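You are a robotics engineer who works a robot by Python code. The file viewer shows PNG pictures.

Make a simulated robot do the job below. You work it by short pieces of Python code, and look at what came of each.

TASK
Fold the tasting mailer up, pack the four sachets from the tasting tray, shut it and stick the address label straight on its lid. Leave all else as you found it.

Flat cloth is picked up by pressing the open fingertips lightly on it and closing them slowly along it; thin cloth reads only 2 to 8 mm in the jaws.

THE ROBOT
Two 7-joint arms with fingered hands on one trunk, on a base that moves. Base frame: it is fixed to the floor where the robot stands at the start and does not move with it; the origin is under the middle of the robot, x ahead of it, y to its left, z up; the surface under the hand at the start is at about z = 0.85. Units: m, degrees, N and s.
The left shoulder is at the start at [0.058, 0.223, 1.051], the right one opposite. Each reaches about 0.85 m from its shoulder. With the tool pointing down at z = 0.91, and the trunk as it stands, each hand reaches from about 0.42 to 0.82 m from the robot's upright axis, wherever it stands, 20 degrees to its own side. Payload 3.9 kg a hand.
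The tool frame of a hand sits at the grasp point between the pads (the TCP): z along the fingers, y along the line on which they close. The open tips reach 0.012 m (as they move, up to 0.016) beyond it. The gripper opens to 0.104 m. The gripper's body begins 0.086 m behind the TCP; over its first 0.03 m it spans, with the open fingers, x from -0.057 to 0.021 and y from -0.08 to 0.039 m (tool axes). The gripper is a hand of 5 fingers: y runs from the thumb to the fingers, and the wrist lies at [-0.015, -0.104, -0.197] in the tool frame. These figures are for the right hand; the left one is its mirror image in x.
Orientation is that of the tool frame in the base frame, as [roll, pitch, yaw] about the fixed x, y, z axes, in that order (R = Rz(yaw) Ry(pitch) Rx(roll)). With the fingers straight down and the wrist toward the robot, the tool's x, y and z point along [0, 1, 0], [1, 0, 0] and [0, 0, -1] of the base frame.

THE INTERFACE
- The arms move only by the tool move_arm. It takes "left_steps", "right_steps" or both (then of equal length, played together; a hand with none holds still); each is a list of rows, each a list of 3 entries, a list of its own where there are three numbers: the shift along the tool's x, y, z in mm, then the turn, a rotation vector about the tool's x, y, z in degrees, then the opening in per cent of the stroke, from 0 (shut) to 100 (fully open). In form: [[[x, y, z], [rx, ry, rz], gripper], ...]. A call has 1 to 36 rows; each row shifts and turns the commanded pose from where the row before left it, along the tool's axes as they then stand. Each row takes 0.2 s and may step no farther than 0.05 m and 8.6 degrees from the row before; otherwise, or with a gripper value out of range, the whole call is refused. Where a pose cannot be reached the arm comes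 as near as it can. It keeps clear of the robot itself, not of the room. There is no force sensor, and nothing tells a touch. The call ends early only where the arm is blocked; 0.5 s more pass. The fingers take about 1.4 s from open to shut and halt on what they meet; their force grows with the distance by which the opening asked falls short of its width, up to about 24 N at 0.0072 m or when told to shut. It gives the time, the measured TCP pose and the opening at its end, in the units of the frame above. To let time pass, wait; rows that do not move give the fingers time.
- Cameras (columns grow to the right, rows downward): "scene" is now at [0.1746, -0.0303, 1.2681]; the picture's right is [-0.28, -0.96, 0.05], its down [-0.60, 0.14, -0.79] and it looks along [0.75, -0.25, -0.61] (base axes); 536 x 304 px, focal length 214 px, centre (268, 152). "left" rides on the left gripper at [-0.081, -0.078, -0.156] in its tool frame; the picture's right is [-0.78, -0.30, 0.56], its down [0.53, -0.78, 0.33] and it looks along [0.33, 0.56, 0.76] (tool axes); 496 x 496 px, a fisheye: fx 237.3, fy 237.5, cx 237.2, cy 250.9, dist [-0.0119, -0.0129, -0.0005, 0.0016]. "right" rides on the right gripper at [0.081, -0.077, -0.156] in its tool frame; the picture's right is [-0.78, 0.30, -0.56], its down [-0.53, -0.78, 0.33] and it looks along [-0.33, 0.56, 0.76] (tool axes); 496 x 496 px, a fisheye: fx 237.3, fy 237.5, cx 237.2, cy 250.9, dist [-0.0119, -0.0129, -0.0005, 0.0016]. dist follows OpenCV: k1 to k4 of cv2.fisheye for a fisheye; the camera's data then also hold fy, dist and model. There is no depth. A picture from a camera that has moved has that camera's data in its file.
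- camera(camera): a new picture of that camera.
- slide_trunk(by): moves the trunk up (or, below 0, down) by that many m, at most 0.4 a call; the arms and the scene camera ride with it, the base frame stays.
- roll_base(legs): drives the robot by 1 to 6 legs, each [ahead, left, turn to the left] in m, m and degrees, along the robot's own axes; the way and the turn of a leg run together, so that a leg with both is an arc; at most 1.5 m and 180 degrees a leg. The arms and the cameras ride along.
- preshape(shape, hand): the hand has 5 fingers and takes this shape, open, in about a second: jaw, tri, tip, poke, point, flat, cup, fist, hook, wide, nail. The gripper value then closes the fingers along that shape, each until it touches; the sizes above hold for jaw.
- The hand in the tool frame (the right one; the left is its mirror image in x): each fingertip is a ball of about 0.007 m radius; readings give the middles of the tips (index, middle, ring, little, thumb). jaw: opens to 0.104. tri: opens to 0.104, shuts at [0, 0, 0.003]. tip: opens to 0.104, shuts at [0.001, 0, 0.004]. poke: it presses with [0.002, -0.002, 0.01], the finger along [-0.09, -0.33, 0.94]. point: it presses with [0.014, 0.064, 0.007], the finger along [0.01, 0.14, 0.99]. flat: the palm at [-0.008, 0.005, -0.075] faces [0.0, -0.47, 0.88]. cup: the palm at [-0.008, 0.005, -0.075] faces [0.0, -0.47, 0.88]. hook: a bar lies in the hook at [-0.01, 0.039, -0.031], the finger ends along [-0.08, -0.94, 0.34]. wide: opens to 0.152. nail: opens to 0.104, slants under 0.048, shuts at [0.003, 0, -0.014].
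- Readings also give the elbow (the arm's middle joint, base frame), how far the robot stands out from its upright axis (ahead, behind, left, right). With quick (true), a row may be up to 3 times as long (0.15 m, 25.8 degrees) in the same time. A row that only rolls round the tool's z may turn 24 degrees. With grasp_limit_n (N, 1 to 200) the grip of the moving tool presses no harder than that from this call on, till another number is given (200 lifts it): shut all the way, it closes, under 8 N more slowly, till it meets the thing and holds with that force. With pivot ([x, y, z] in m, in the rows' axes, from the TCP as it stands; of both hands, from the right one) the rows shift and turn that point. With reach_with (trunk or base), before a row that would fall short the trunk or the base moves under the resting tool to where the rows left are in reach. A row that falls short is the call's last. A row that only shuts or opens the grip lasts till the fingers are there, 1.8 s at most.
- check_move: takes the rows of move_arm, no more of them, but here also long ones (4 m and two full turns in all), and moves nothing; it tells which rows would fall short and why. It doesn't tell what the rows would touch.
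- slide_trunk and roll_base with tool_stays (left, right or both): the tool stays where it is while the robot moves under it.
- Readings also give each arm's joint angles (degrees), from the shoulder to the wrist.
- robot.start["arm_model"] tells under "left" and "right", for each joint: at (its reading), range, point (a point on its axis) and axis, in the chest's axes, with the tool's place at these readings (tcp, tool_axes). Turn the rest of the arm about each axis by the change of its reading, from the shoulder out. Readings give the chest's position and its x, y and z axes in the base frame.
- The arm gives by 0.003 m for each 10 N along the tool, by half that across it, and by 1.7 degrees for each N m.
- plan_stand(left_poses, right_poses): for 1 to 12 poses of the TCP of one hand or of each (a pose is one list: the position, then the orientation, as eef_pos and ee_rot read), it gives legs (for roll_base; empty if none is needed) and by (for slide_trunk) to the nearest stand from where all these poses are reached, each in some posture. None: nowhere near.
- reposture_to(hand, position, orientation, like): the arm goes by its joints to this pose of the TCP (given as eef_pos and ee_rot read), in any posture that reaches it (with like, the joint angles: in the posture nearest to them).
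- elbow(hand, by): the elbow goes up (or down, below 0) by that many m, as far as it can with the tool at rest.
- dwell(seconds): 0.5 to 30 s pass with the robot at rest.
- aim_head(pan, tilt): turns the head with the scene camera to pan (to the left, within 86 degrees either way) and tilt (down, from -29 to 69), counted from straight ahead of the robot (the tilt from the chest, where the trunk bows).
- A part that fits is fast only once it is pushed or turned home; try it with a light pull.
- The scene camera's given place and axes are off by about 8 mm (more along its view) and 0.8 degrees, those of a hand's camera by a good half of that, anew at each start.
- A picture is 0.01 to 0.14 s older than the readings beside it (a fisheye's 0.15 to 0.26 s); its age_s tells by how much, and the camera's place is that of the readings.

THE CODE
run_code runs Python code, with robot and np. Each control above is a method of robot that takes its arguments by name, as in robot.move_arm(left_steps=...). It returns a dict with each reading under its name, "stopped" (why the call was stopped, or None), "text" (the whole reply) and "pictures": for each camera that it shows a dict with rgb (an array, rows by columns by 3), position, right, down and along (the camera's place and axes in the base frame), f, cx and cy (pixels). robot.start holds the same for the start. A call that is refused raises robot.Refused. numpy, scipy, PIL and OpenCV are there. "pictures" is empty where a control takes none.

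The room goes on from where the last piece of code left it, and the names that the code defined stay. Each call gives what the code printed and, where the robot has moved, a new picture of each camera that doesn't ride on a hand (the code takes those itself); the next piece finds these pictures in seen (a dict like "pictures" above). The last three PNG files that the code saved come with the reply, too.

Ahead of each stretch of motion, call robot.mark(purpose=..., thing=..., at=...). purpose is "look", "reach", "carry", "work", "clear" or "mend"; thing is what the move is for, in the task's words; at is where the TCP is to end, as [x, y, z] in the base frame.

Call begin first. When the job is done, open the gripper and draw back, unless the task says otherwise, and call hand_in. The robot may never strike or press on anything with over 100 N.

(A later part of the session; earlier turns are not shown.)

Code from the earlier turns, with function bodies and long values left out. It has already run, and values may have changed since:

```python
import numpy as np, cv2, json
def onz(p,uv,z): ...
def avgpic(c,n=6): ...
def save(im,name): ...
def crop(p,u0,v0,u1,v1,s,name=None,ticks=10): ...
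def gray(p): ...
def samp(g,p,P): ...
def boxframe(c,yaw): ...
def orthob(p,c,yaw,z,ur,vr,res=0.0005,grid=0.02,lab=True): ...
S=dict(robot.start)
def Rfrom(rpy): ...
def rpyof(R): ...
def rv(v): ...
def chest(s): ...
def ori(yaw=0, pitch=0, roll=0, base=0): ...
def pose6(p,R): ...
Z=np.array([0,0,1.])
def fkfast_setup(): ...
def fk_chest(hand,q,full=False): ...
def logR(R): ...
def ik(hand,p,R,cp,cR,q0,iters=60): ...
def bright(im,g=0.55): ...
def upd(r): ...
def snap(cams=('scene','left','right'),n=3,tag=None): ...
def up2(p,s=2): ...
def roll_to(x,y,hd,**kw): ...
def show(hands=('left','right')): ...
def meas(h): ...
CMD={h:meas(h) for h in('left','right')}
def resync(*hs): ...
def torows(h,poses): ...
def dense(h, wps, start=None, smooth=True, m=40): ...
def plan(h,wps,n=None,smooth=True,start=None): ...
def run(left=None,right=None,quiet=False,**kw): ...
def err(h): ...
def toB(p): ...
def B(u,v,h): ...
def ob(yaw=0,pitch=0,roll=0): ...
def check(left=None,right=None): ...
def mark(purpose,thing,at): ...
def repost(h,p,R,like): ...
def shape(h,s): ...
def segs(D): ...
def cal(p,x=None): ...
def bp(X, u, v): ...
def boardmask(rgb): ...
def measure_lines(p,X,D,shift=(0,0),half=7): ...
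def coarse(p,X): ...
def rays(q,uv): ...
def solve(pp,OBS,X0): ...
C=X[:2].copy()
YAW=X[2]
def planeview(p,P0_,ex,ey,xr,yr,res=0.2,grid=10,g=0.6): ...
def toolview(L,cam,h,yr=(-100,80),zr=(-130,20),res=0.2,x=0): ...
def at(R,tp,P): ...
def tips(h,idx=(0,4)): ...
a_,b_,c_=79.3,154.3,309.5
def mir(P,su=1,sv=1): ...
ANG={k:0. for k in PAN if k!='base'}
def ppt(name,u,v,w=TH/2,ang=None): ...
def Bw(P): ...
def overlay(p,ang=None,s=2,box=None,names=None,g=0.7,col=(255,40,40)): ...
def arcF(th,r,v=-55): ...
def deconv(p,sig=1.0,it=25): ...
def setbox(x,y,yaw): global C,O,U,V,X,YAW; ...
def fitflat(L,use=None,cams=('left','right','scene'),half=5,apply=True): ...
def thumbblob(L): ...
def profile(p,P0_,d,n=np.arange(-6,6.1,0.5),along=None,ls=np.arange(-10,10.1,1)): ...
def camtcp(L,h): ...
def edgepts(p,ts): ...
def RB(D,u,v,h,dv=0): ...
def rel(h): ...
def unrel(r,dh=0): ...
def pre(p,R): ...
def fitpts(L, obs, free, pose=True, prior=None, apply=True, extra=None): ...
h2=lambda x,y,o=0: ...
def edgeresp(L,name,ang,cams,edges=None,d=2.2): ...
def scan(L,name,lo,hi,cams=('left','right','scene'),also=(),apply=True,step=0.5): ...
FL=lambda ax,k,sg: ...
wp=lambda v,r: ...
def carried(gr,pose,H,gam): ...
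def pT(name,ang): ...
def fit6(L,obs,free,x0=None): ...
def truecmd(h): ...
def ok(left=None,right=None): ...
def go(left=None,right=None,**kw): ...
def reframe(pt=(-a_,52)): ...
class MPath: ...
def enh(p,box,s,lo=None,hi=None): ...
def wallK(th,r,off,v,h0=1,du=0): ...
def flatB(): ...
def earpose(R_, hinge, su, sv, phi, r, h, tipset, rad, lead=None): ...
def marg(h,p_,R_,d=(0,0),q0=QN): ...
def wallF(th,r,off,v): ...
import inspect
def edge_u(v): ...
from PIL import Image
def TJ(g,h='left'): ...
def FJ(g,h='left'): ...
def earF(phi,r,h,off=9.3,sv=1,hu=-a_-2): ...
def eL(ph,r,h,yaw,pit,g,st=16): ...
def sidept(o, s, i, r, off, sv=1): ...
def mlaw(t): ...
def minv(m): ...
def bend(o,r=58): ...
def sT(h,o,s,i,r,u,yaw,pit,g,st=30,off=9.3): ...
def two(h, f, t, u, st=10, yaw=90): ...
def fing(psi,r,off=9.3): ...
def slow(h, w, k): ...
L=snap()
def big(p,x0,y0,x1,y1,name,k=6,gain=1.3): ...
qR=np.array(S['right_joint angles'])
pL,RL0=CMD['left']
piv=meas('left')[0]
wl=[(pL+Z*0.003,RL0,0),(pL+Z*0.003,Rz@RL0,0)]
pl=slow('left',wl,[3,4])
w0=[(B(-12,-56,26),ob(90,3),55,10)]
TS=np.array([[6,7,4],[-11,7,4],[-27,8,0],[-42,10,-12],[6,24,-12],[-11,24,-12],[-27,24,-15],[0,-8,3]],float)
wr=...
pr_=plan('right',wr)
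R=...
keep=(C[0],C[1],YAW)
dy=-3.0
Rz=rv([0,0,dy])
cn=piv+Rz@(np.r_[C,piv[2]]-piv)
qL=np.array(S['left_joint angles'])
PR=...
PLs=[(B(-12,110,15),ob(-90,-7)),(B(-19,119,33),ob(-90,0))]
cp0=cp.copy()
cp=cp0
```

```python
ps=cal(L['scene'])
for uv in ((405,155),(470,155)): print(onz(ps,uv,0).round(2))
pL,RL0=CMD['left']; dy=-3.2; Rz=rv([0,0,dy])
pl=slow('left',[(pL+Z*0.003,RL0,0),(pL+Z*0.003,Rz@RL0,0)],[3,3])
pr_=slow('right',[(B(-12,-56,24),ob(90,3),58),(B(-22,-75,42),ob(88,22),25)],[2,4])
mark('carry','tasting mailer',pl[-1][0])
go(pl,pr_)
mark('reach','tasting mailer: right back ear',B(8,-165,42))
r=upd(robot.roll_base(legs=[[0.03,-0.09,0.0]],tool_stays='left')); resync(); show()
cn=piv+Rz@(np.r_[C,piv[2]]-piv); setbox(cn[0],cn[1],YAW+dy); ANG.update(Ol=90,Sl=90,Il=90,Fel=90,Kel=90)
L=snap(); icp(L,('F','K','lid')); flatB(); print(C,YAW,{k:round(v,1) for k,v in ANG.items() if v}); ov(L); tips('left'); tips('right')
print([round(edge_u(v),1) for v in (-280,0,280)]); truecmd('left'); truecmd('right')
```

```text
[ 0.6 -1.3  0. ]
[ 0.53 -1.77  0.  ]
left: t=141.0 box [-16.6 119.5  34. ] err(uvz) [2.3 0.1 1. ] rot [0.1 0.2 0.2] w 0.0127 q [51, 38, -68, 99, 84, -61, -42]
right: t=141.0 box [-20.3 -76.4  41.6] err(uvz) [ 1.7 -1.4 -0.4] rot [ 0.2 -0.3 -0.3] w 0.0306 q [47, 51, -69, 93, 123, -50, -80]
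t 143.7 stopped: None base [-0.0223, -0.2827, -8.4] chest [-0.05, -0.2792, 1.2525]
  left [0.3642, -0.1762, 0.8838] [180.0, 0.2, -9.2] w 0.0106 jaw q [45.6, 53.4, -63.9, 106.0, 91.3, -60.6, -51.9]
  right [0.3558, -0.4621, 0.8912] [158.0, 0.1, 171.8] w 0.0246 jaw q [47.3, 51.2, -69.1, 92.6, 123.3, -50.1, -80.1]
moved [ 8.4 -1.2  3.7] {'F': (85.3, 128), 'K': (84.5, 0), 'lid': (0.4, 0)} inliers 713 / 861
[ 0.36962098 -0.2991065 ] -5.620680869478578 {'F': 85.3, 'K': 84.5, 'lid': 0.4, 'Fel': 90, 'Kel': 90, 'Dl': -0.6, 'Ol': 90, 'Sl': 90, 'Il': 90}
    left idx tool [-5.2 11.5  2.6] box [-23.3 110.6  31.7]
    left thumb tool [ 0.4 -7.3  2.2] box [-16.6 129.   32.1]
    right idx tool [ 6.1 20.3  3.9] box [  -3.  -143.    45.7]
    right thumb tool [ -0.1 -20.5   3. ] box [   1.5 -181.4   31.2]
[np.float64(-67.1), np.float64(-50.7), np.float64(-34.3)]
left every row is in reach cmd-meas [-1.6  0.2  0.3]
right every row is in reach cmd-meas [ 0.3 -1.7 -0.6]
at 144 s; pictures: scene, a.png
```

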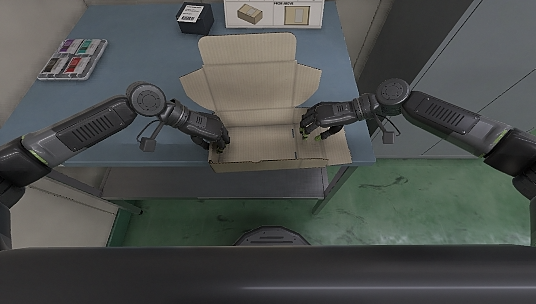

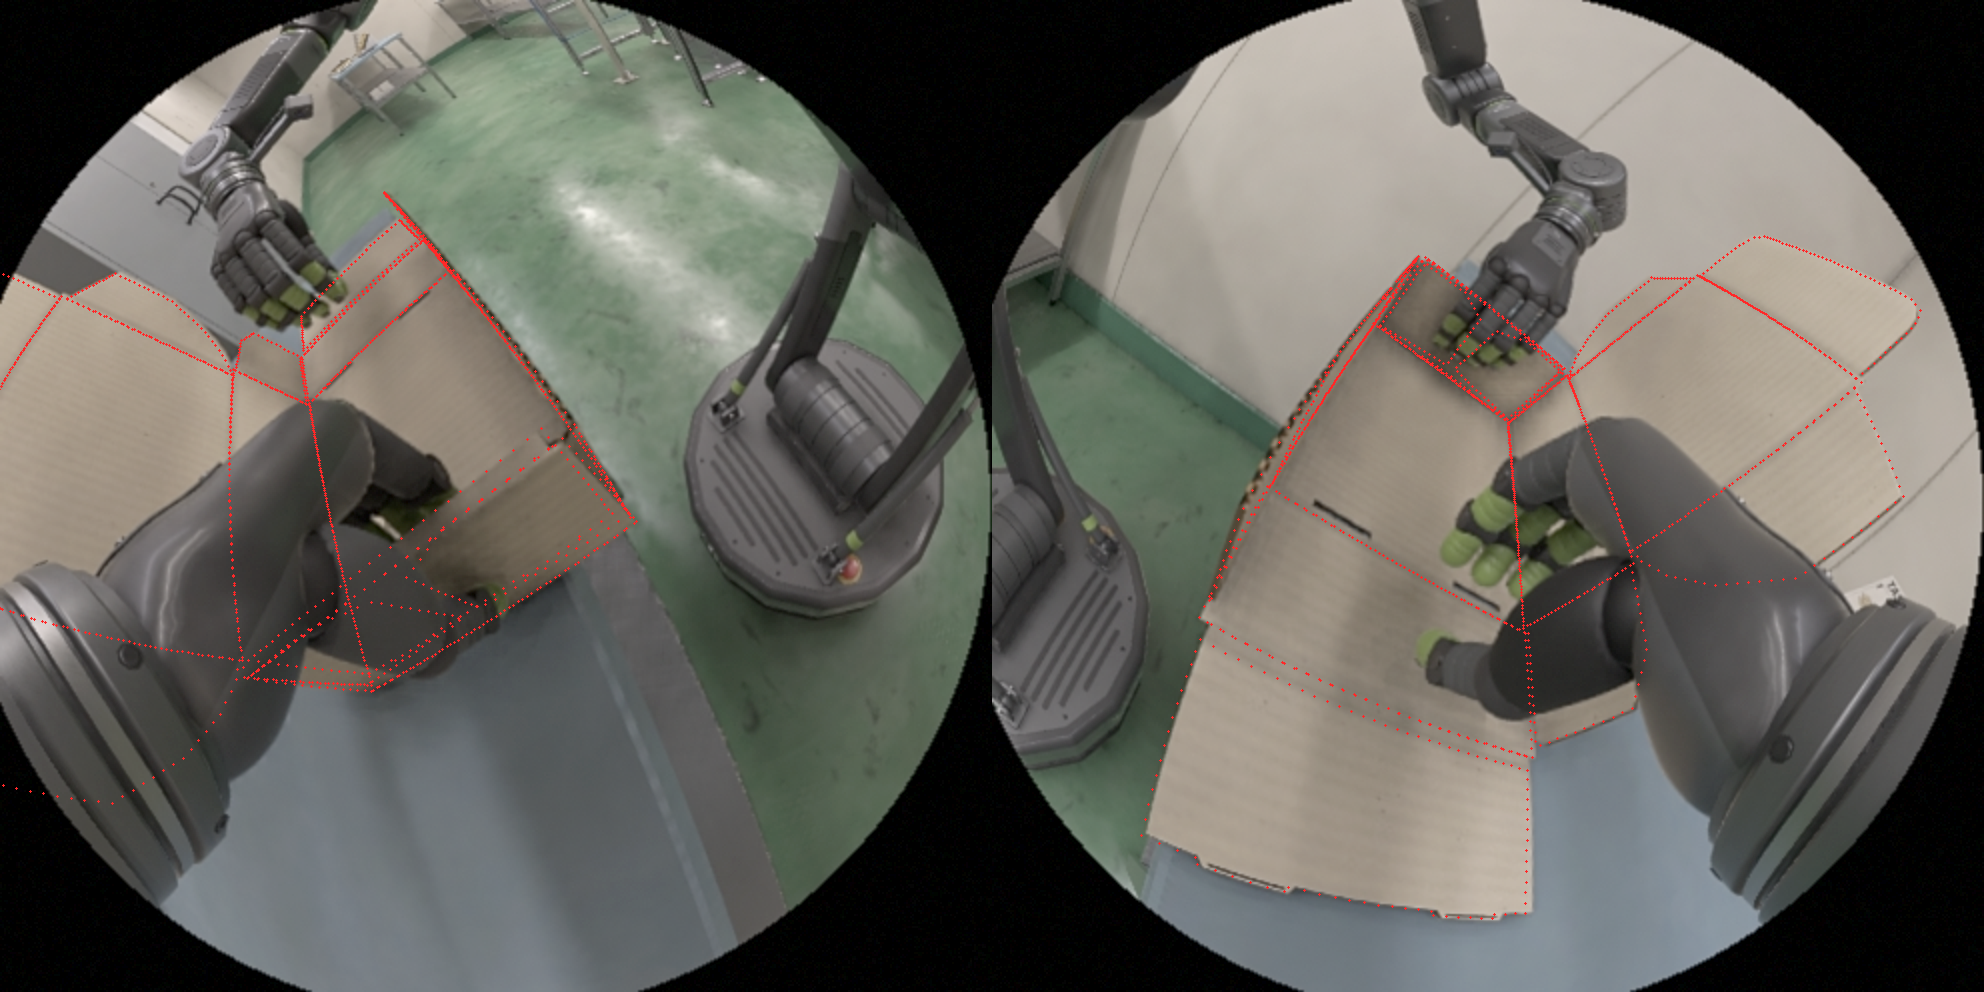

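```python
RLh=ob(-90,-7)
pl=slow('left',[(B(-17,119,35),ob(-92,0),30),(B(-13,113,31),ob(-90,-4),70),(B(-10,110,28),RLh,100),(B(-10,110,28),RLh,100)],[3,3,3,1])
wr=[(B(3,-228,35),ob(91,42),0),(B(66,-238,31),ob(93,46),0),(B(112,-222,29),ob(94,47),0,30),(B(116,-190,28),ob(94,47),0,25)]
pr_=plan('right',wr); print(len(pr_))
mark('reach','tasting mailer: right back ear',pr_[-1][0])
go(pl,pr_)
L=snap(); icp(L,('F','K','lid','Ol','Il')); flatB(); print(C,YAW,{k:round(v,1) for k,v in ANG.items() if v}); ov(L); tips('left'); tips('right',(0,1,2,3,4))
print([round(edge_u(v),1) for v in (-280,0,280)])
Image.fromarray(np.clip(L['scene']['rgb'][40:200,150:420]*1.2,0,255).astype(np.uint8)).resize((1620,960),Image.LANCZOS).save('s.png')
```

```text
8
right hand would fall short: row 6, 7 (row 6: joint 4 at its end (1 is at the shoulder); short by 0.012 m and 0.0 degrees; the last pose is in reach with the trunk moved by -0.1 m; with reach_with the robot looks for a place from which the rows are in reach)
left fingertips at the last pose, as now bent (base frame): [[0.363, -0.198, 0.873], [0.379, -0.199, 0.875], [0.395, -0.201, 0.877], [0.411, -0.206, 0.888], [0.37, -0.18, 0.877]]
right fingertips at the last pose, as now bent (base frame): [[0.461, -0.484, 0.889], [0.478, -0.485, 0.889], [0.494, -0.487, 0.892], [0.51, -0.496, 0.901], [0.46
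Traceback (most recent call last):
  File "code88", line 6, in <module>
    go(pl,pr_)
    ~~^^^^^^^^
  File "code47", line 19, in go
    assert ok(left,right),'not in reach'
           ~~^^^^^^^^^^^^
AssertionError: not in reach
at 144 s; pictures: scene
```

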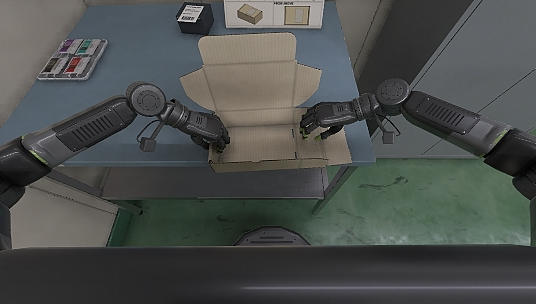

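```python
cp,cR=chest(S); qR=np.array(S['right_joint angles'])
wr=[(B(5,-224,35),ob(84,40),0),(B(62,-232,31),ob(82,44),0),(B(108,-219,29),ob(82,45),0,30),(B(115,-188,28),ob(82,45),0,25)]
print([marg('right',p[0],p[1],q0=qR) for p in wr])
pr_=plan('right',wr); print(len(pr_))
mark('reach','tasting mailer: right back ear',pr_[-1][0])
go(pl,pr_)
L=snap(); icp(L,('F','K','lid','Ol','Il')); flatB(); print(C,YAW,{k:round(v,1) for k,v in ANG.items() if v}); ov(L); tips('left'); tips('right',(0,1,2,3,4))
print([round(edge_u(v),1) for v in (-280,0,280)])
Image.fromarray(np.clip(L['scene']['rgb'][40:200,150:420]*1.2,0,255).astype(np.uint8)).resize((1620,960),Image.LANCZOS).save('s.png')
```

```text
['37(j6)', '31(j6)', '27(j6)', '30(j6)']
7
left: t=146.8 box [-10.5 110.3  26.9] err(uvz) [-0.5  0.3 -1.1] rot [-0.3  0.2 -0.3] w 0.1008 q [48, 50, -67, 107, 81, -64, -40]
right: t=146.8 box [ 115.7 -189.7   27.8] err(uvz) [ 0.7 -1.7 -0.2] rot [-0.1  0.1  0.1] w 0.0 q [45, 29, -50, 43, 140, -77, -108]
moved [ 4.1 -2.1  0.3] {'F': (82.7, 104), 'K': (84.6, 0), 'lid': (0.7, 0), 'Ol': (87.7, 29), 'Il': (86.2, 52)} inliers 693 / 794
[ 0.37346913 -0.30163178] -5.319465180034823 {'F': 82.7, 'K': 84.6, 'lid': 0.7, 'Fel': 90, 'Kel': 90, 'Dl': -0.6, 'Ol': 87.7, 'Sl': 90, 'Il': 86.2}
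    left idx tool [-6.1 58.1  3.5] box [-20.7  55.3  16.7]
    left thumb tool [  0.1 -59.9   2. ] box [-13.2 172.2  31.9]
    right idx tool [6.3 4.9 3.7] box [ 105.3 -181.2   28.6]
    right mid tool [-11.5   2.2   2.9] box [ 122.5 -186.2   27.3]
    right ring tool [-28.6   4.7   1.2] box [ 139.6 -188.1   30.2]
    right lit tool [-43.1   5.8 -11.8] box [ 152.7 -198.4   40.2]
    right thumb tool [-1.6  0.   1.5] box [ 112.4 -187.3   26.7]
[np.float64(-72.8), np.float64(-54.9), np.float64(-37.0)]
at 147 s; pictures: scene, a.png, s.png
```

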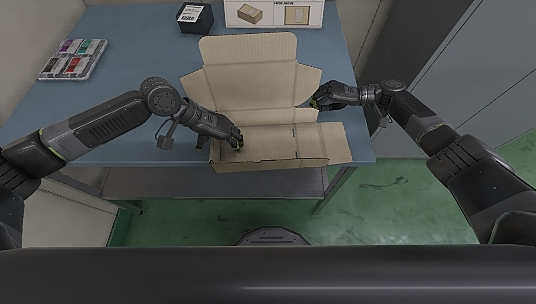

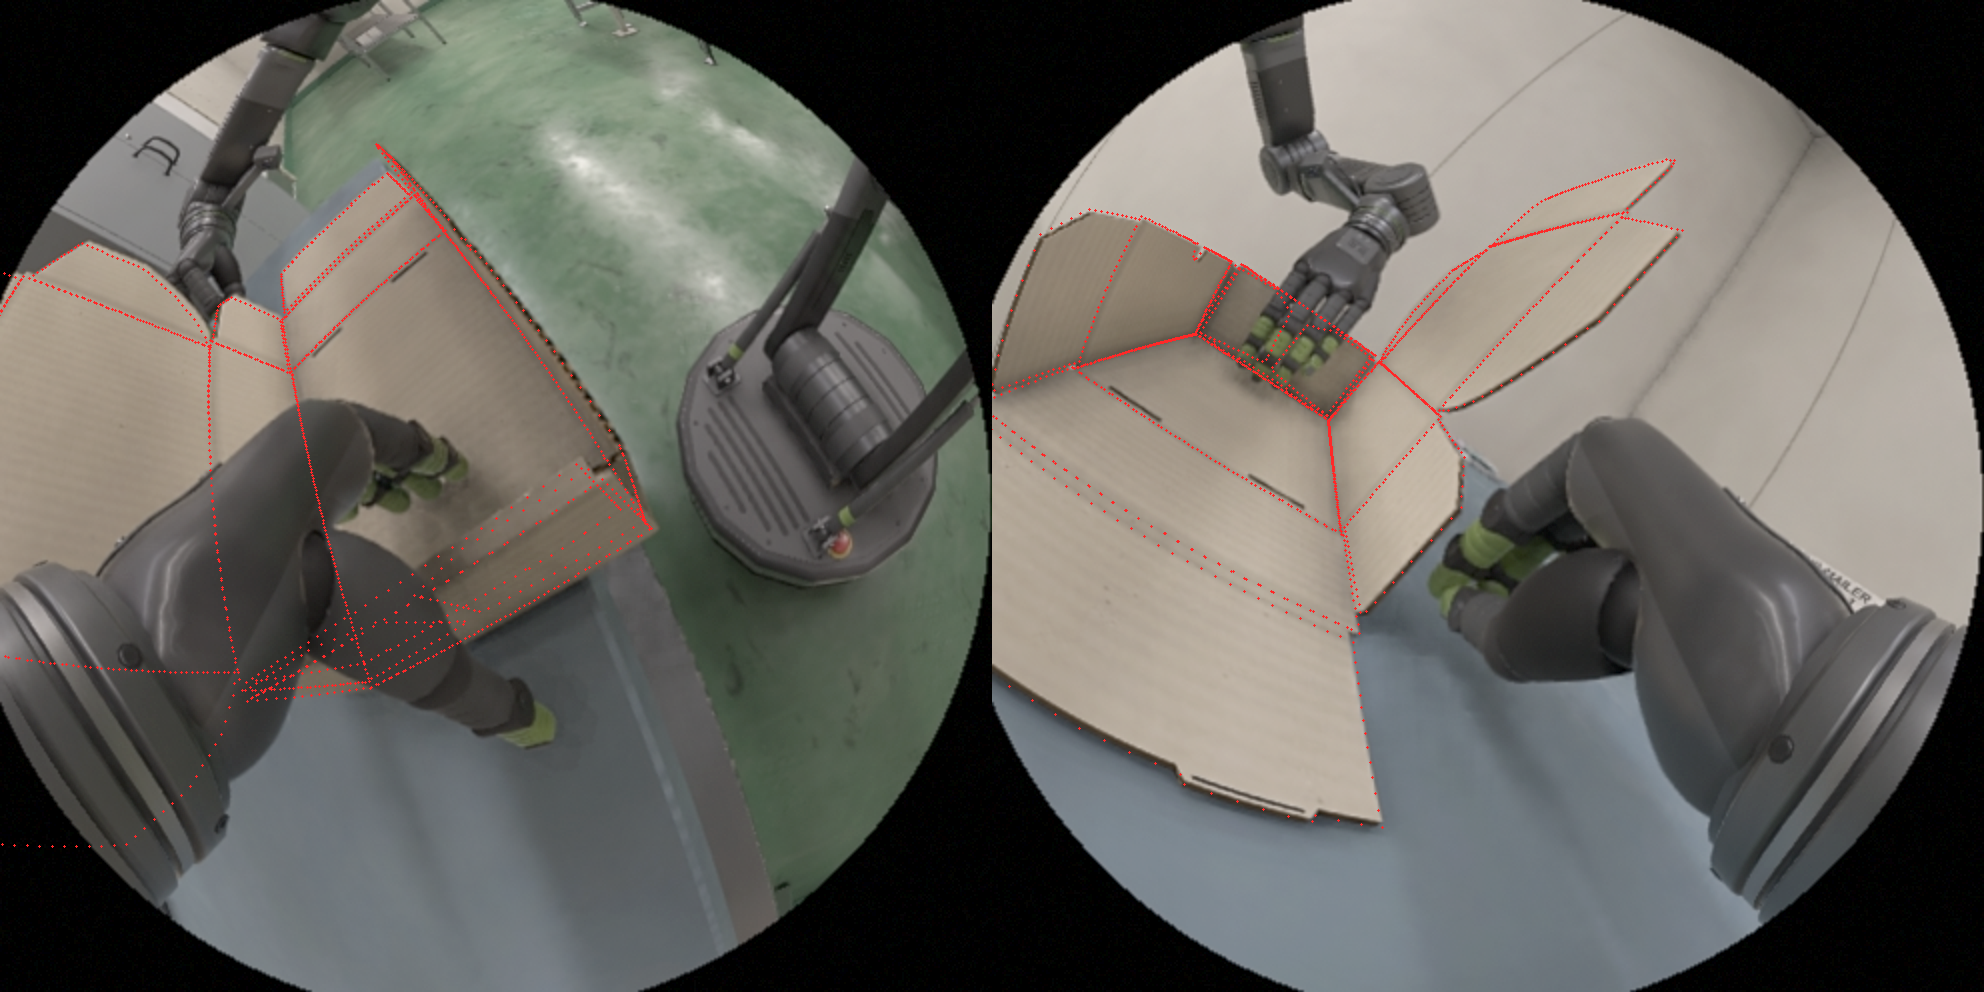

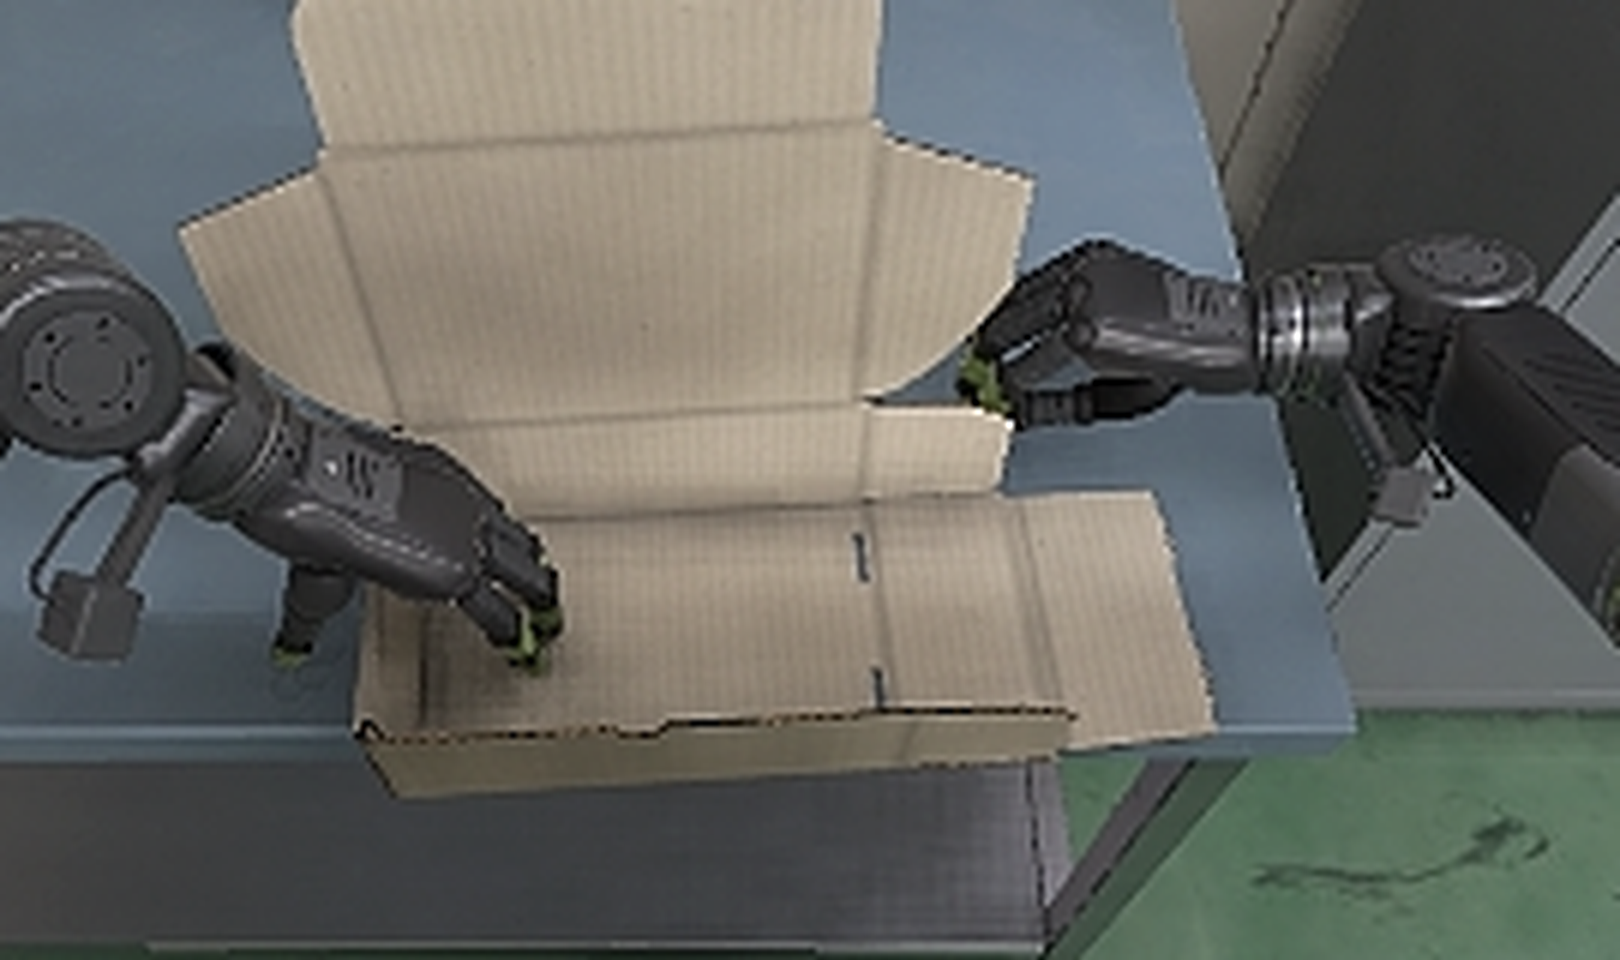

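```python
pr0=toB(CMD['right'][0]); print(pr0.round(1))
pr_=slow('right',[(Bw(pr0+[-31,2,0]),CMD['right'][1],0)],[4])
pl0=toB(CMD['left'][0]); pl=slow('left',[(Bw(pl0+[0,3,0]),CMD['left'][1],100)],[2])
mark('work','tasting mailer',pr_[-1][0])
go(pl,pr_)
setbox(C[0]-0.007,C[1],YAW-4)
L=snap(); icp(L,('F','K','Ker')); flatB(); print(C,YAW,{k:round(v,1) for k,v in ANG.items() if v}); ov(L); tips('left'); tips('right')
print([round(edge_u(v),1) for v in (-280,0,280)])
```

```text
[ 109.9 -186.4   28. ]
left: t=148.0 box [-14.2 115.2  26.9] err(uvz) [-0.7  0.  -1.1] rot [-0.3  0.2 -0.3] w 0.1008 q [48, 50, -67, 107, 82, -64, -40]
right: t=148.0 box [  79.4 -185.7   27.3] err(uvz) [ 0.4 -1.3 -0.7] rot [-0.1  0.1  0.1] w 0.0 q [40, 35, -51, 56, 142, -71, -106]
moved [-1.9  5.5  1.5] {'F': (85.3, 109), 'K': (84.5, 0), 'Ker': (4.5, 78)} inliers 724 / 904
[ 0.36545797 -0.29591648] -7.807399282422141 {'F': 85.3, 'K': 84.5, 'lid': 0.7, 'Fel': 90, 'Kel': 90, 'Dl': -0.6, 'Ol': 87.7, 'Sl': 90, 'Il': 86.2, 'Ker': 4.5}
    left idx tool [-6.1 58.1  3.5] box [-14.7  52.4  16.7]
    left thumb tool [  0.1 -59.9   2. ] box [-12.4 169.6  31.9]
    right idx tool [6.3 4.9 3.7] box [  90.4 -180.    28.1]
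    right thumb tool [-1.6  0.   1.5] box [  97.8 -185.8   26.2]
[np.float64(-51.7), np.float64(-46.0), np.float64(-40.3)]
at 148 s; pictures: scene, a.png
```

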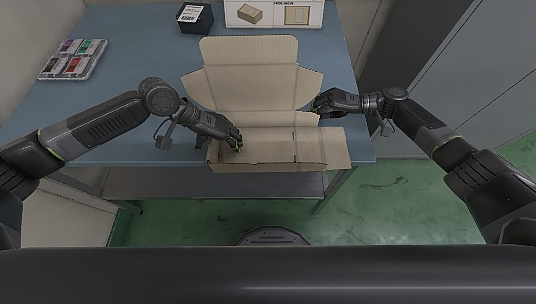

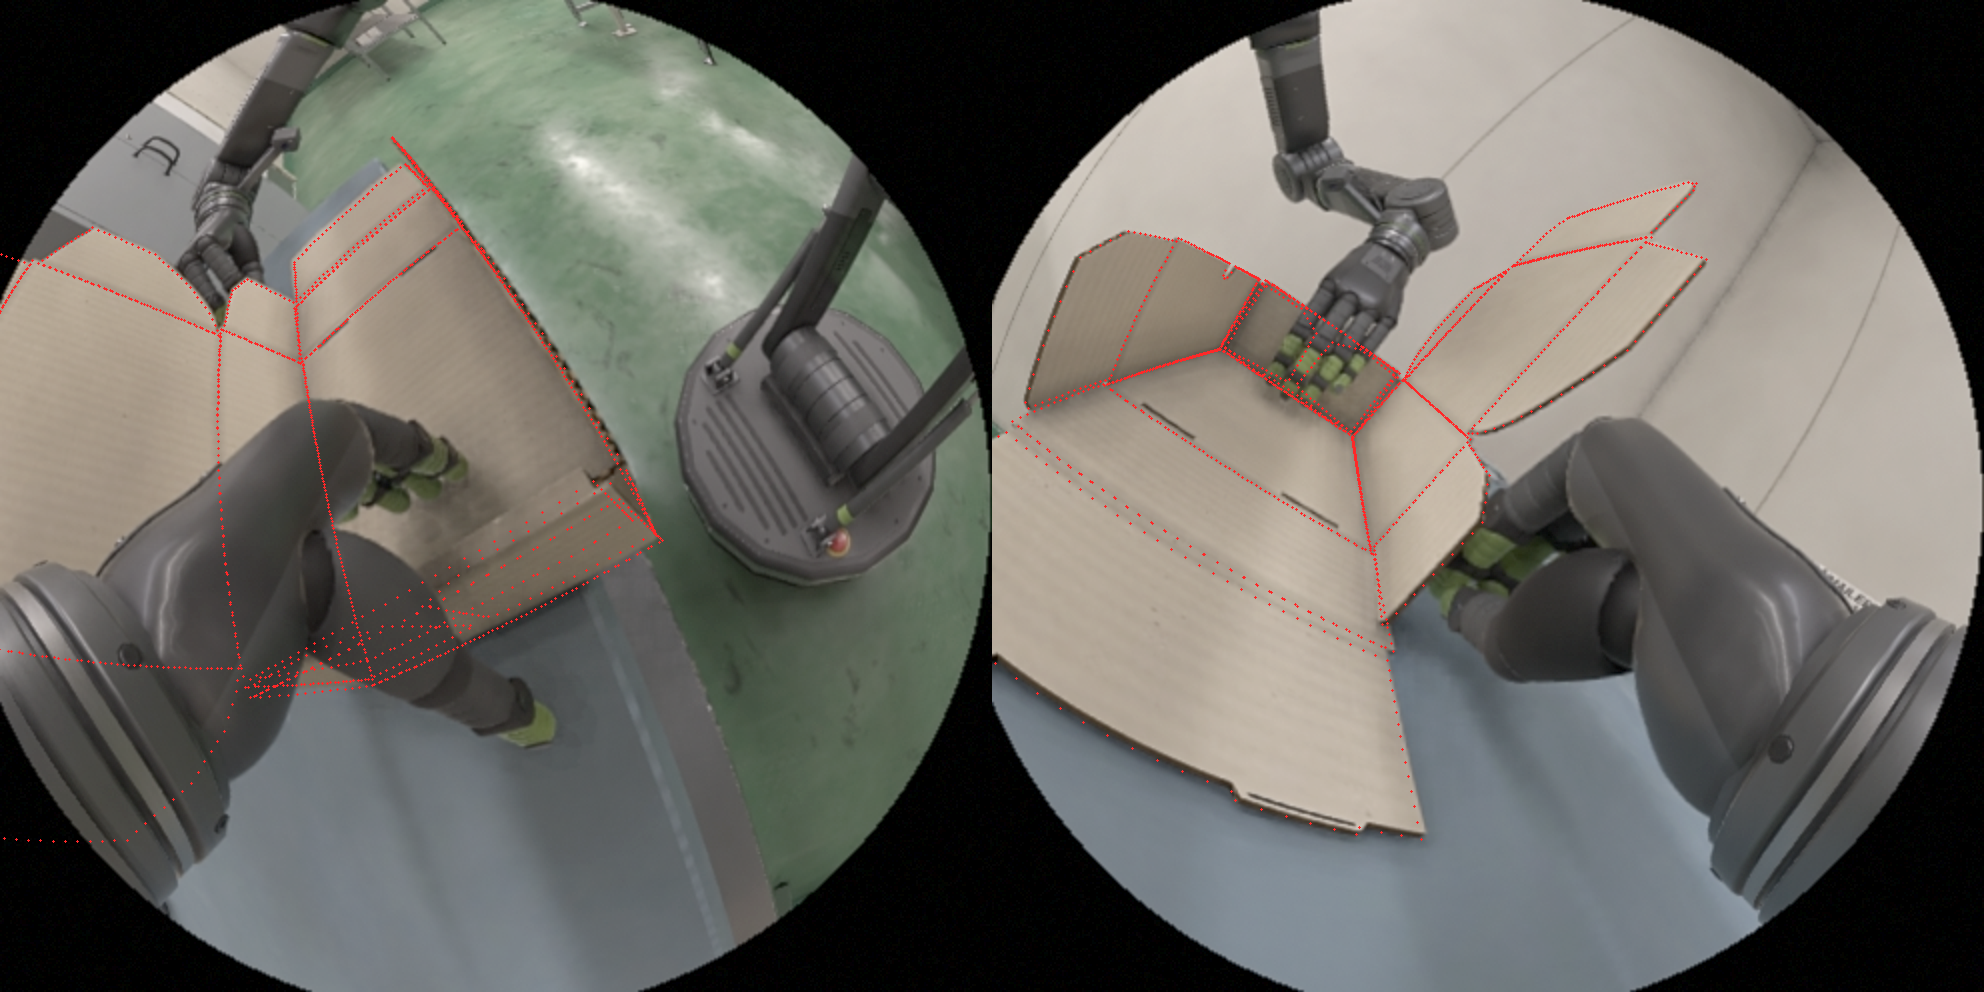

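```python
TS=np.array([[6.3,5,3.7],[-11.5,2.5,3],[-28.6,4.7,1.2],[-43,6,-12],[6,22,-12],[-11,22,-12],[-27,22,-15]],float)
pr0=toB(CMD['right'][0]); pl0=toB(CMD['left'][0]); print(pr0.round(1),pl0.round(1))
pr_=slow('right',[(Bw(pr0+[-4,0,0]),CMD['right'][1],0)],[1])
pl=slow('left',[(Bw(pl0+[0,1,0]),CMD['left'][1],100),(Bw(pl0+[0,2,-17]),CMD['left'][1],100)],[1,3])
mark('work','tasting mailer: right back ear',pr_[-1][0])
go(pl,pr_); truecmd('left'); tips('left',(0,1,2,4))
L=snap(); icp(L,('F','K','Ker')); flatB(); print(C,YAW,[round(edge_u(v),1) for v in (-280,0,280)])
def eK(ph,yw,r,st=18):
    R=ob(yw,45); p,Q=earpose(R,(a_+4,-120.3),1,-1,ph,r,32,TS,8.5); b=toB(p); b[2]=27; return (Bw(b),R,0,st)
w=[eK(20,84,60),eK(45,84,59),eK(70,82,58),eK(92,79,57),eK(112,75,57),eK(134,71,57)]
for x in w: print(toB(x[0]).round(0))
```

```text
[  95.6 -185.4   28. ] [ -9.8 109.9  28. ]
left: t=150.1 box [-10.4 110.6  19.8] err(uvz) [-0.6 -1.3  8.8] rot [-2.1 -0.8 -0.5] w 0.1019 q [47, 50, -66, 106, 82, -61, -43]
right: t=150.1 box [  93.3 -186.7   27. ] err(uvz) [ 1.7 -1.3 -1. ] rot [-0.1  0.   0.1] w 0.0 q [39, 36, -51, 56, 142, -71, -106]
left every row is in reach cmd-meas [  0.2   1.7 -10.6]
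    left idx tool [-6.1 58.1  3.5] box [-14.7  52.9  11.3]
    left mid tool [10.8 58.2  3.1] box [ 2.2 53.3 11.9]
    left ring tool [26.8 59.3 -0.4] box [18.2 52.3 15.5]
    left thumb tool [  0.1 -59.9   2. ] box [-12.1 170.5  22.9]
moved [-0.7  2.5 -1.4] {'F': (85.1, 102), 'K': (84.6, 0), 'Ker': (4.3, 61)} inliers 723 / 881
[ 0.36514011 -0.29334888] -9.17443393654701 [np.float64(-44.3), np.float64(-45.3), np.float64(-46.2)]
[  77. -187.   27.]
[  54. -176.   27.]
[  37. -157.   27.]
[  26. -136.   27.]
[  10. -110.   27.]
[  6. -81.  27.]
at 150 s; pictures: scene
```

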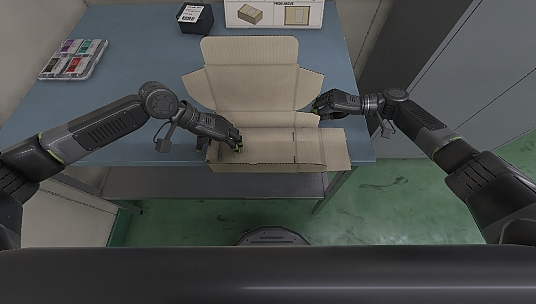

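```python
pr_=plan('right',w); print(len(pr_))
mark('work','tasting mailer: right back ear',pr_[-1][0])
go(right=pr_)
L=snap(); ANG['Ker']=130; icp(L,('F','K','Ker')); flatB(); print(C,YAW,{k:round(v,1) for k,v in ANG.items() if v}); ov(L); tips('right',(0,1,2,3))
print([round(edge_u(v),1) for v in (-280,0,280)])
```

```text
9
right: t=153.0 box [  6.3 -81.3  27.1] err(uvz) [-0.1  0.   0.1] rot [ 0.1 -0.3  0.2] w 0.0 q [20, 42, -52, 97, 137, -28, -100]
moved [ 0.  -2.  -0.1] {'F': (85.1, 101), 'K': (87.4, 0), 'Ker': (134.9, 30)} inliers 623 / 713
[ 0.36483401 -0.29532691] -9.303021313479515 {'F': 85.1, 'K': 87.4, 'lid': 0.7, 'Fel': 90, 'Kel': 90, 'Dl': -0.6, 'Ol': 87.7, 'Sl': 90, 'Il': 86.2, 'Ker': 134.9}
    right idx tool [6.5 4.2 3.6] box [  2.1 -72.   27.5]
    right mid tool [-11.5   2.2   2.9] box [ 18.5 -79.5  26.7]
    right ring tool [-27.    3.   -0.2] box [ 32.7 -86.1  29.5]
    right lit tool [-43.1   5.8 -11.8] box [ 45.9 -97.1  39.8]
[np.float64(-43.7), np.float64(-45.3), np.float64(-46.9)]
at 153 s; pictures: scene, a.png
```

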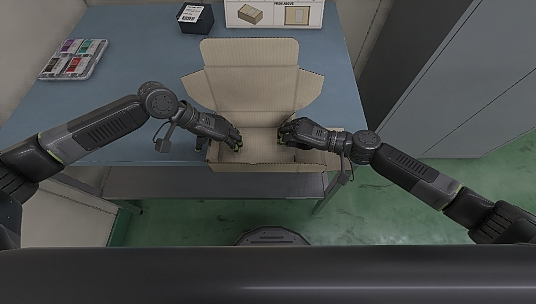

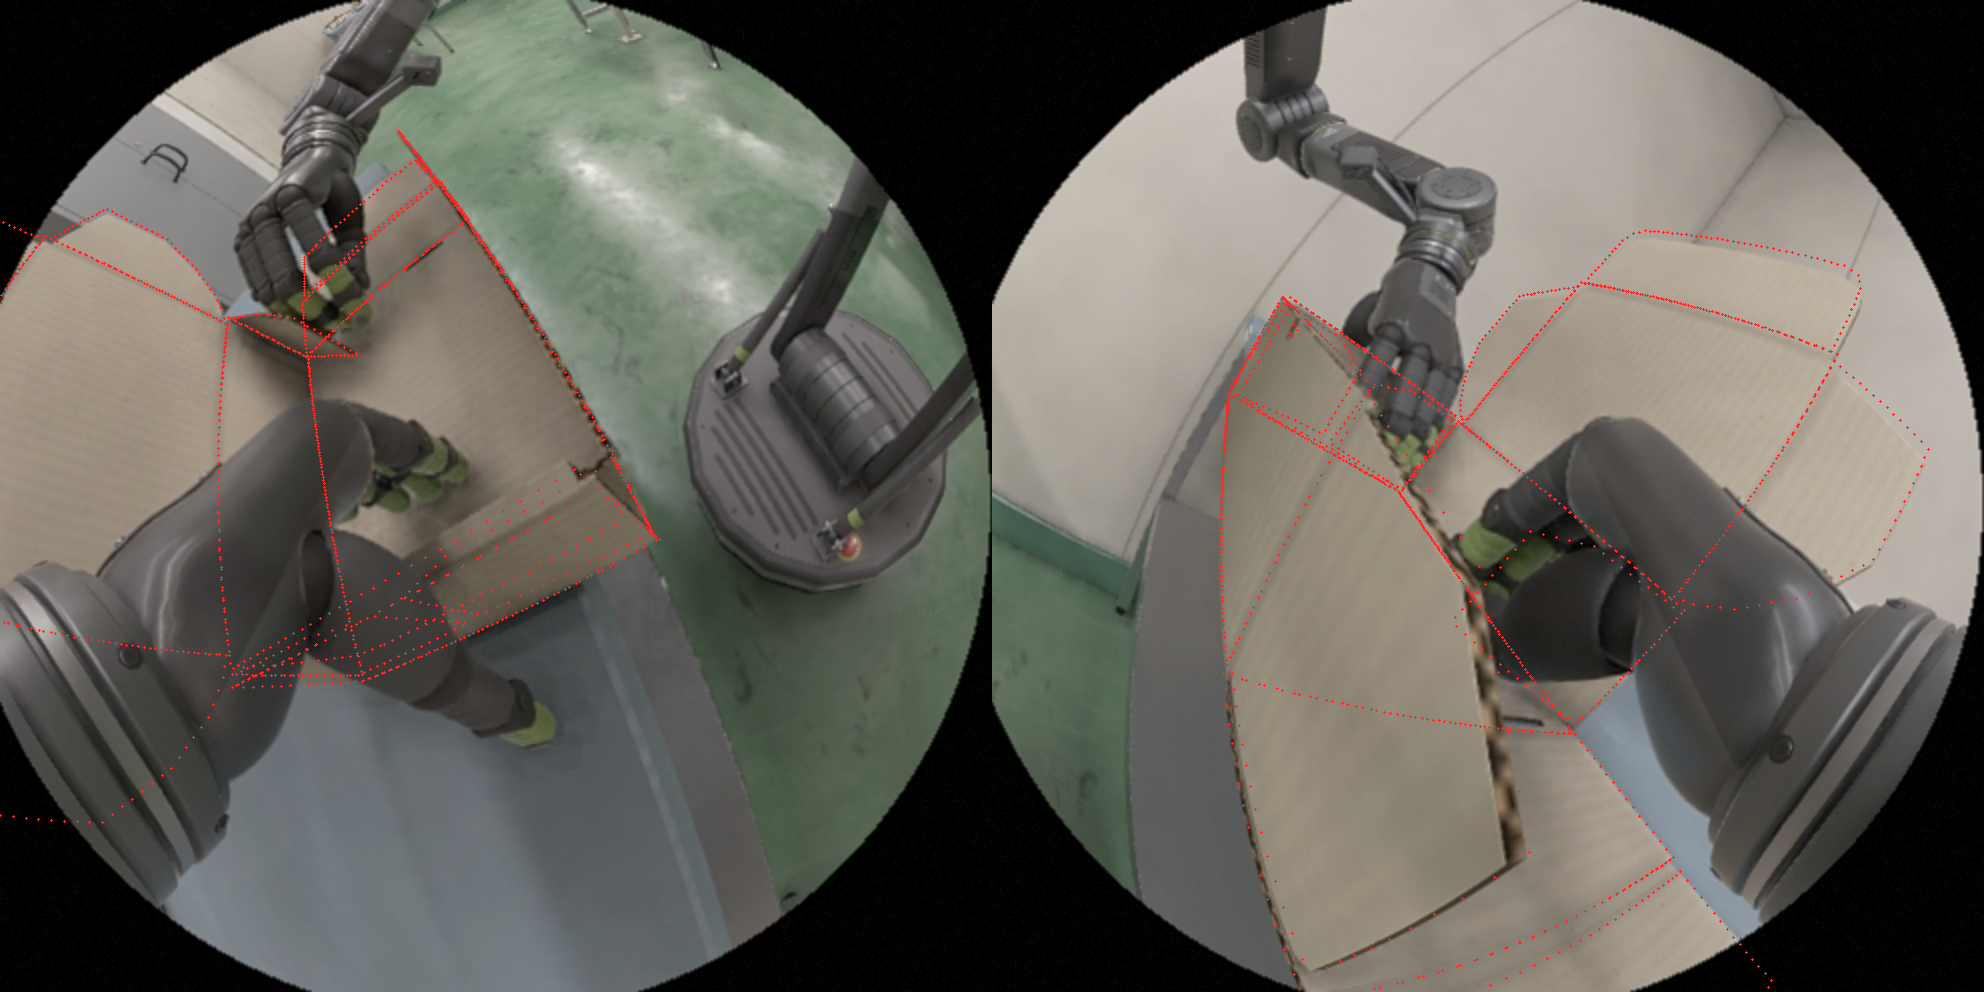

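```python
def eR(ph,r,h,yaw,pit,g,st=16,hu=-a_-2):
    R=ob(yaw,pit); return (at(R,TJ(g),earF(ph,r,h,sv=-1,hu=hu)),R,g,st)
def th(h,P,yaw,pit,g,st=40): R=ob(yaw,pit); return (at(R,TJ(g),B(*P)),R,g,st)
pr_=slow('right',[(B(14,-118,29),ob(75,46),0),th('right',(0,-205,24),76,48,35),th('right',(-45,-238,22),75,51,78),th('right',(-100,-228,20),74,51,82),th('right',(-102,-190,18),74,51,82)],[2,3,3,2,2])
pr2=plan('right',[eR(ph,65,18,74,51,82,14) for ph in (0,20,40,58)],start=pr_[-1])
for p,R,g in pr_: print(toB(p+R@TJ(g)/1000).round(0),toB(p+R@FJ(g,'right')/1000).round(0),round(g))
mark('reach','tasting mailer: right front ear',pr_[-1][0])
assert ok(right=pr_+pr2)
go(right=pr_)
mark('work','tasting mailer: right front ear',pr2[-1][0])
go(right=pr2)
L=snap(); ANG.update(Ker=92,Fer=56,F=88); icp(L,('F','K','Ker','Fer')); flatB(); print(C,YAW,{k:round(v,1) for k,v in ANG.items() if v}); ov(L); tips('right')
print([round(edge_u(v),1) for v in (-280,0,280)])
```

```text
[   9. -102.   20.] [ 23. -94.  30.] 0
[  13. -121.   21.] [  27. -113.   31.] 0
[   9. -149.   22.] [  24. -133.   41.] 12
[   4. -177.   23.] [  22. -153.   51.] 23
[   0. -205.   24.] [  19. -173.   61.] 35
[ -15. -216.   23.] [   7. -176.   73.] 49
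[ -30. -227.   23.] [  -6. -179.   84.] 64
[ -45. -238.   22.] [ -18. -182.   96.] 78
[ -72. -233.   21.] [ -45. -175.   97.] 80
[-100. -228.   20.] [ -72. -169.   97.] 82
[-101. -209.   19.] [ -73. -150.   96.] 82
[-102. -190.   18.] [ -74. -131.   95.] 82
right: t=155.9 box [ -93.5 -161.7   58.8] err(uvz) [ 0.3 -0.3 -0.3] rot [-0.1 -0.4  0.3] w 0.0835 q [-13, 48, -20, 110, 137, -45, -105]
right: t=157.5 box [ -21.7 -135.8   57.6] err(uvz) [ 1.2 -1.7 -1.5] rot [-0.1 -0.2  0.3] w 0.0874 q [4, 42, -28, 100, 132, -46, -98]
moved [ 0.6 -0.4  0.3] {'F': (85.8, 106), 'K': (87.2, 0), 'Ker': (88.8, 38), 'Fer': (52.9, 30)} inliers 572 / 688
[ 0.36535234 -0.29582359] -9.022781018620353 {'F': 85.8, 'K': 87.2, 'lid': 0.7, 'Fel': 90, 'Kel': 90, 'Dl': -0.6, 'Ol': 87.7, 'Sl': 90, 'Il': 86.2, 'Fer': 52.9, 'Ker': 88.8}
    right idx tool [ 5.8 49.5  4.1] box [ -19.2 -100.6   93.5]
    right thumb tool [ -0.4 -50.9   3.2] box [ -30.5 -163.8   16. ]
[np.float64(-45.6), np.float64(-45.9), np.float64(-46.1)]
at 158 s; pictures: scene, a.png
```

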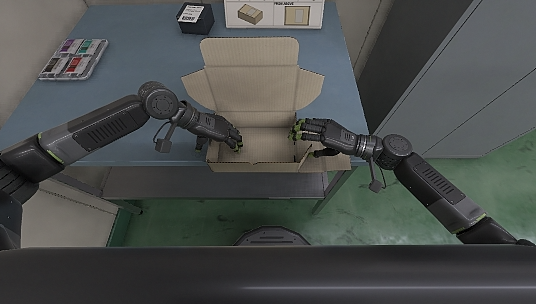

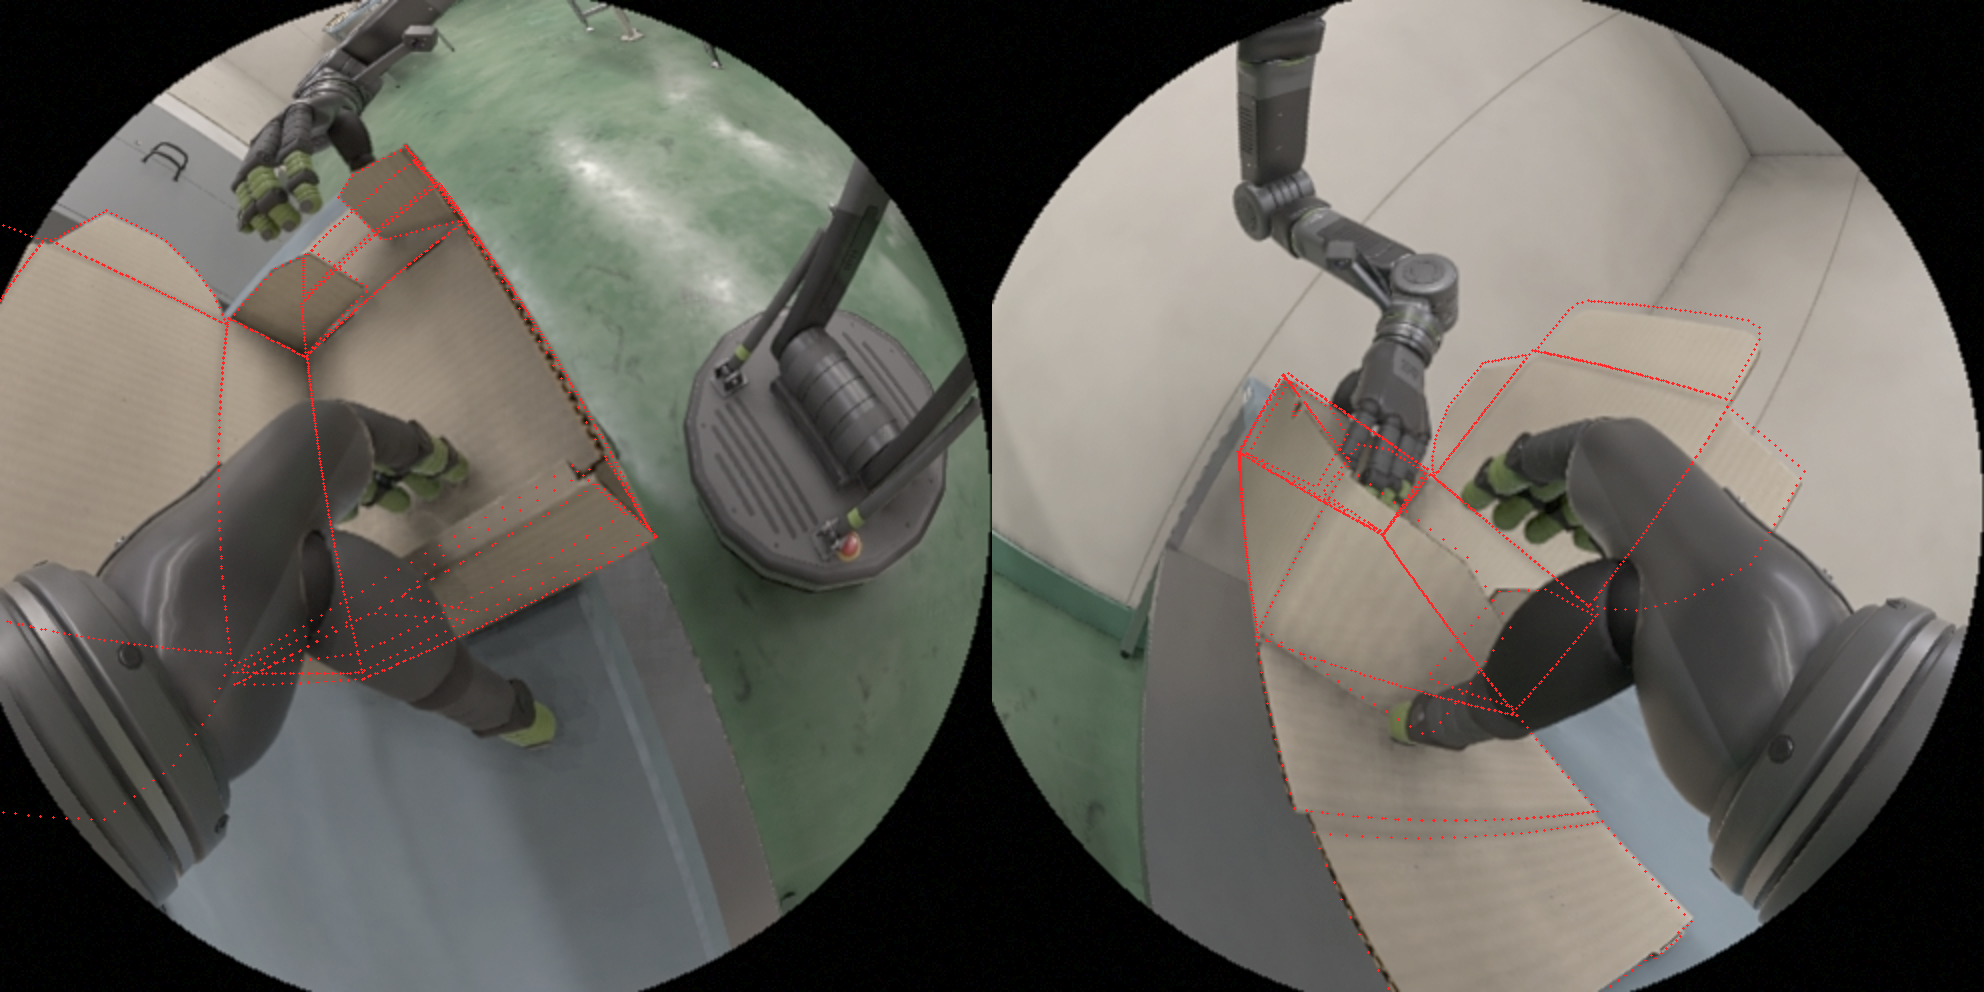

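```python
pr1=plan('right',[eR(78,62,19,78,50,82),eR(98,58,21,83,50,82),eR(117,57,23,86,50,80),eR(137,57,24,87,50,78)])
mark('work','tasting mailer: right front ear',pr1[-1][0])
go(right=pr1); tips('right')
w=[eR(110,57,25,87,50,78,22),eR(80,57,27,86,49,76,25),th('right',(-45,-215,34),85,44,56),th('right',(-65,-298,14),84,42,48),th('right',(-65,-298,-14),84,42,48,25),th('right',(-64,-268,-21),84,42,48,20)]
pr_=plan('right',w)
for p,R,g in pr_: print(toB(p+R@TJ(g)/1000).round(0),toB(p+R@FJ(g,'right')/1000).round(0),round(g))
mark('reach','tasting mailer: right side panel',pr_[-1][0])
go(right=pr_)
L=snap(); ANG.update(Ker=89,Fer=88,F=86); icp(L,('F','K','Ker','Fer')); flatB(); print(C,YAW,{k:round(v,1) for k,v in ANG.items() if v}); ov(L); tips('right')
print([round(edge_u(v),1) for v in (-280,0,280)])
```

```text
right: t=159.2 box [-33.7 -55.8  62.7] err(uvz) [ 0.4  0.2 -0.3] rot [-0.2  0.1  0. ] w 0.081 q [16, 35, -40, 96, 125, -50, -92]
    right idx tool [ 5.5 47.4  4.9] box [-37.4 -21.2  95.8]
    right thumb tool [ -0.6 -49.6   3.3] box [-34.7 -85.2  22.7]
[ -26. -103.   25.] [-12. -41.  98.] 78
[ -25. -125.   26.] [-10. -63.  98.] 77
[ -29. -152.   29.] [-13. -92.  95.] 72
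[ -38. -188.   32.] [ -22. -132.   89.] 63
[ -47. -224.   34.] [ -32. -172.   83.] 55
[ -58. -269.   27.] [ -42. -219.   73.] 52
[ -65. -297.   16.] [ -49. -249.   59.] 49
[ -65. -298.   -8.] [ -49. -250.   35.] 48
[ -65. -292.  -18.] [ -49. -245.   24.] 48
[ -64. -268.  -21.] [ -48. -220.   22.] 48
right: t=161.8 box [ -59.6 -248.3    2.9] err(uvz) [ 2.  -2.8 -0.2] rot [ 0.2 -0.  -0.1] w 0.0501 q [3, 51, -27, 87, 136, -66, -107]
moved [ 0.5 -0.6 -0. ] {'F': (85.2, 93), 'K': (87.1, 0), 'Ker': (85.6, 43), 'Fer': (86.6, 25)} inliers 589 / 706
[ 0.36571523 -0.29644295] -9.041496342891222 {'F': 85.2, 'K': 87.1, 'lid': 0.7, 'Fel': 90, 'Kel': 90, 'Dl': -0.6, 'Ol': 87.7, 'Sl': 90, 'Il': 86.2, 'Fer': 86.6, 'Ker': 85.6}
    right idx tool [ 6.  31.8  3.7] box [ -63.2 -221.2   21.5]
    right thumb tool [  0.5 -33.1   2.7] box [ -62.9 -270.3  -21.3]
[np.float64(-46.0), np.float64(-46.3), np.float64(-46.6)]
at 162 s; pictures: scene, a.png
```

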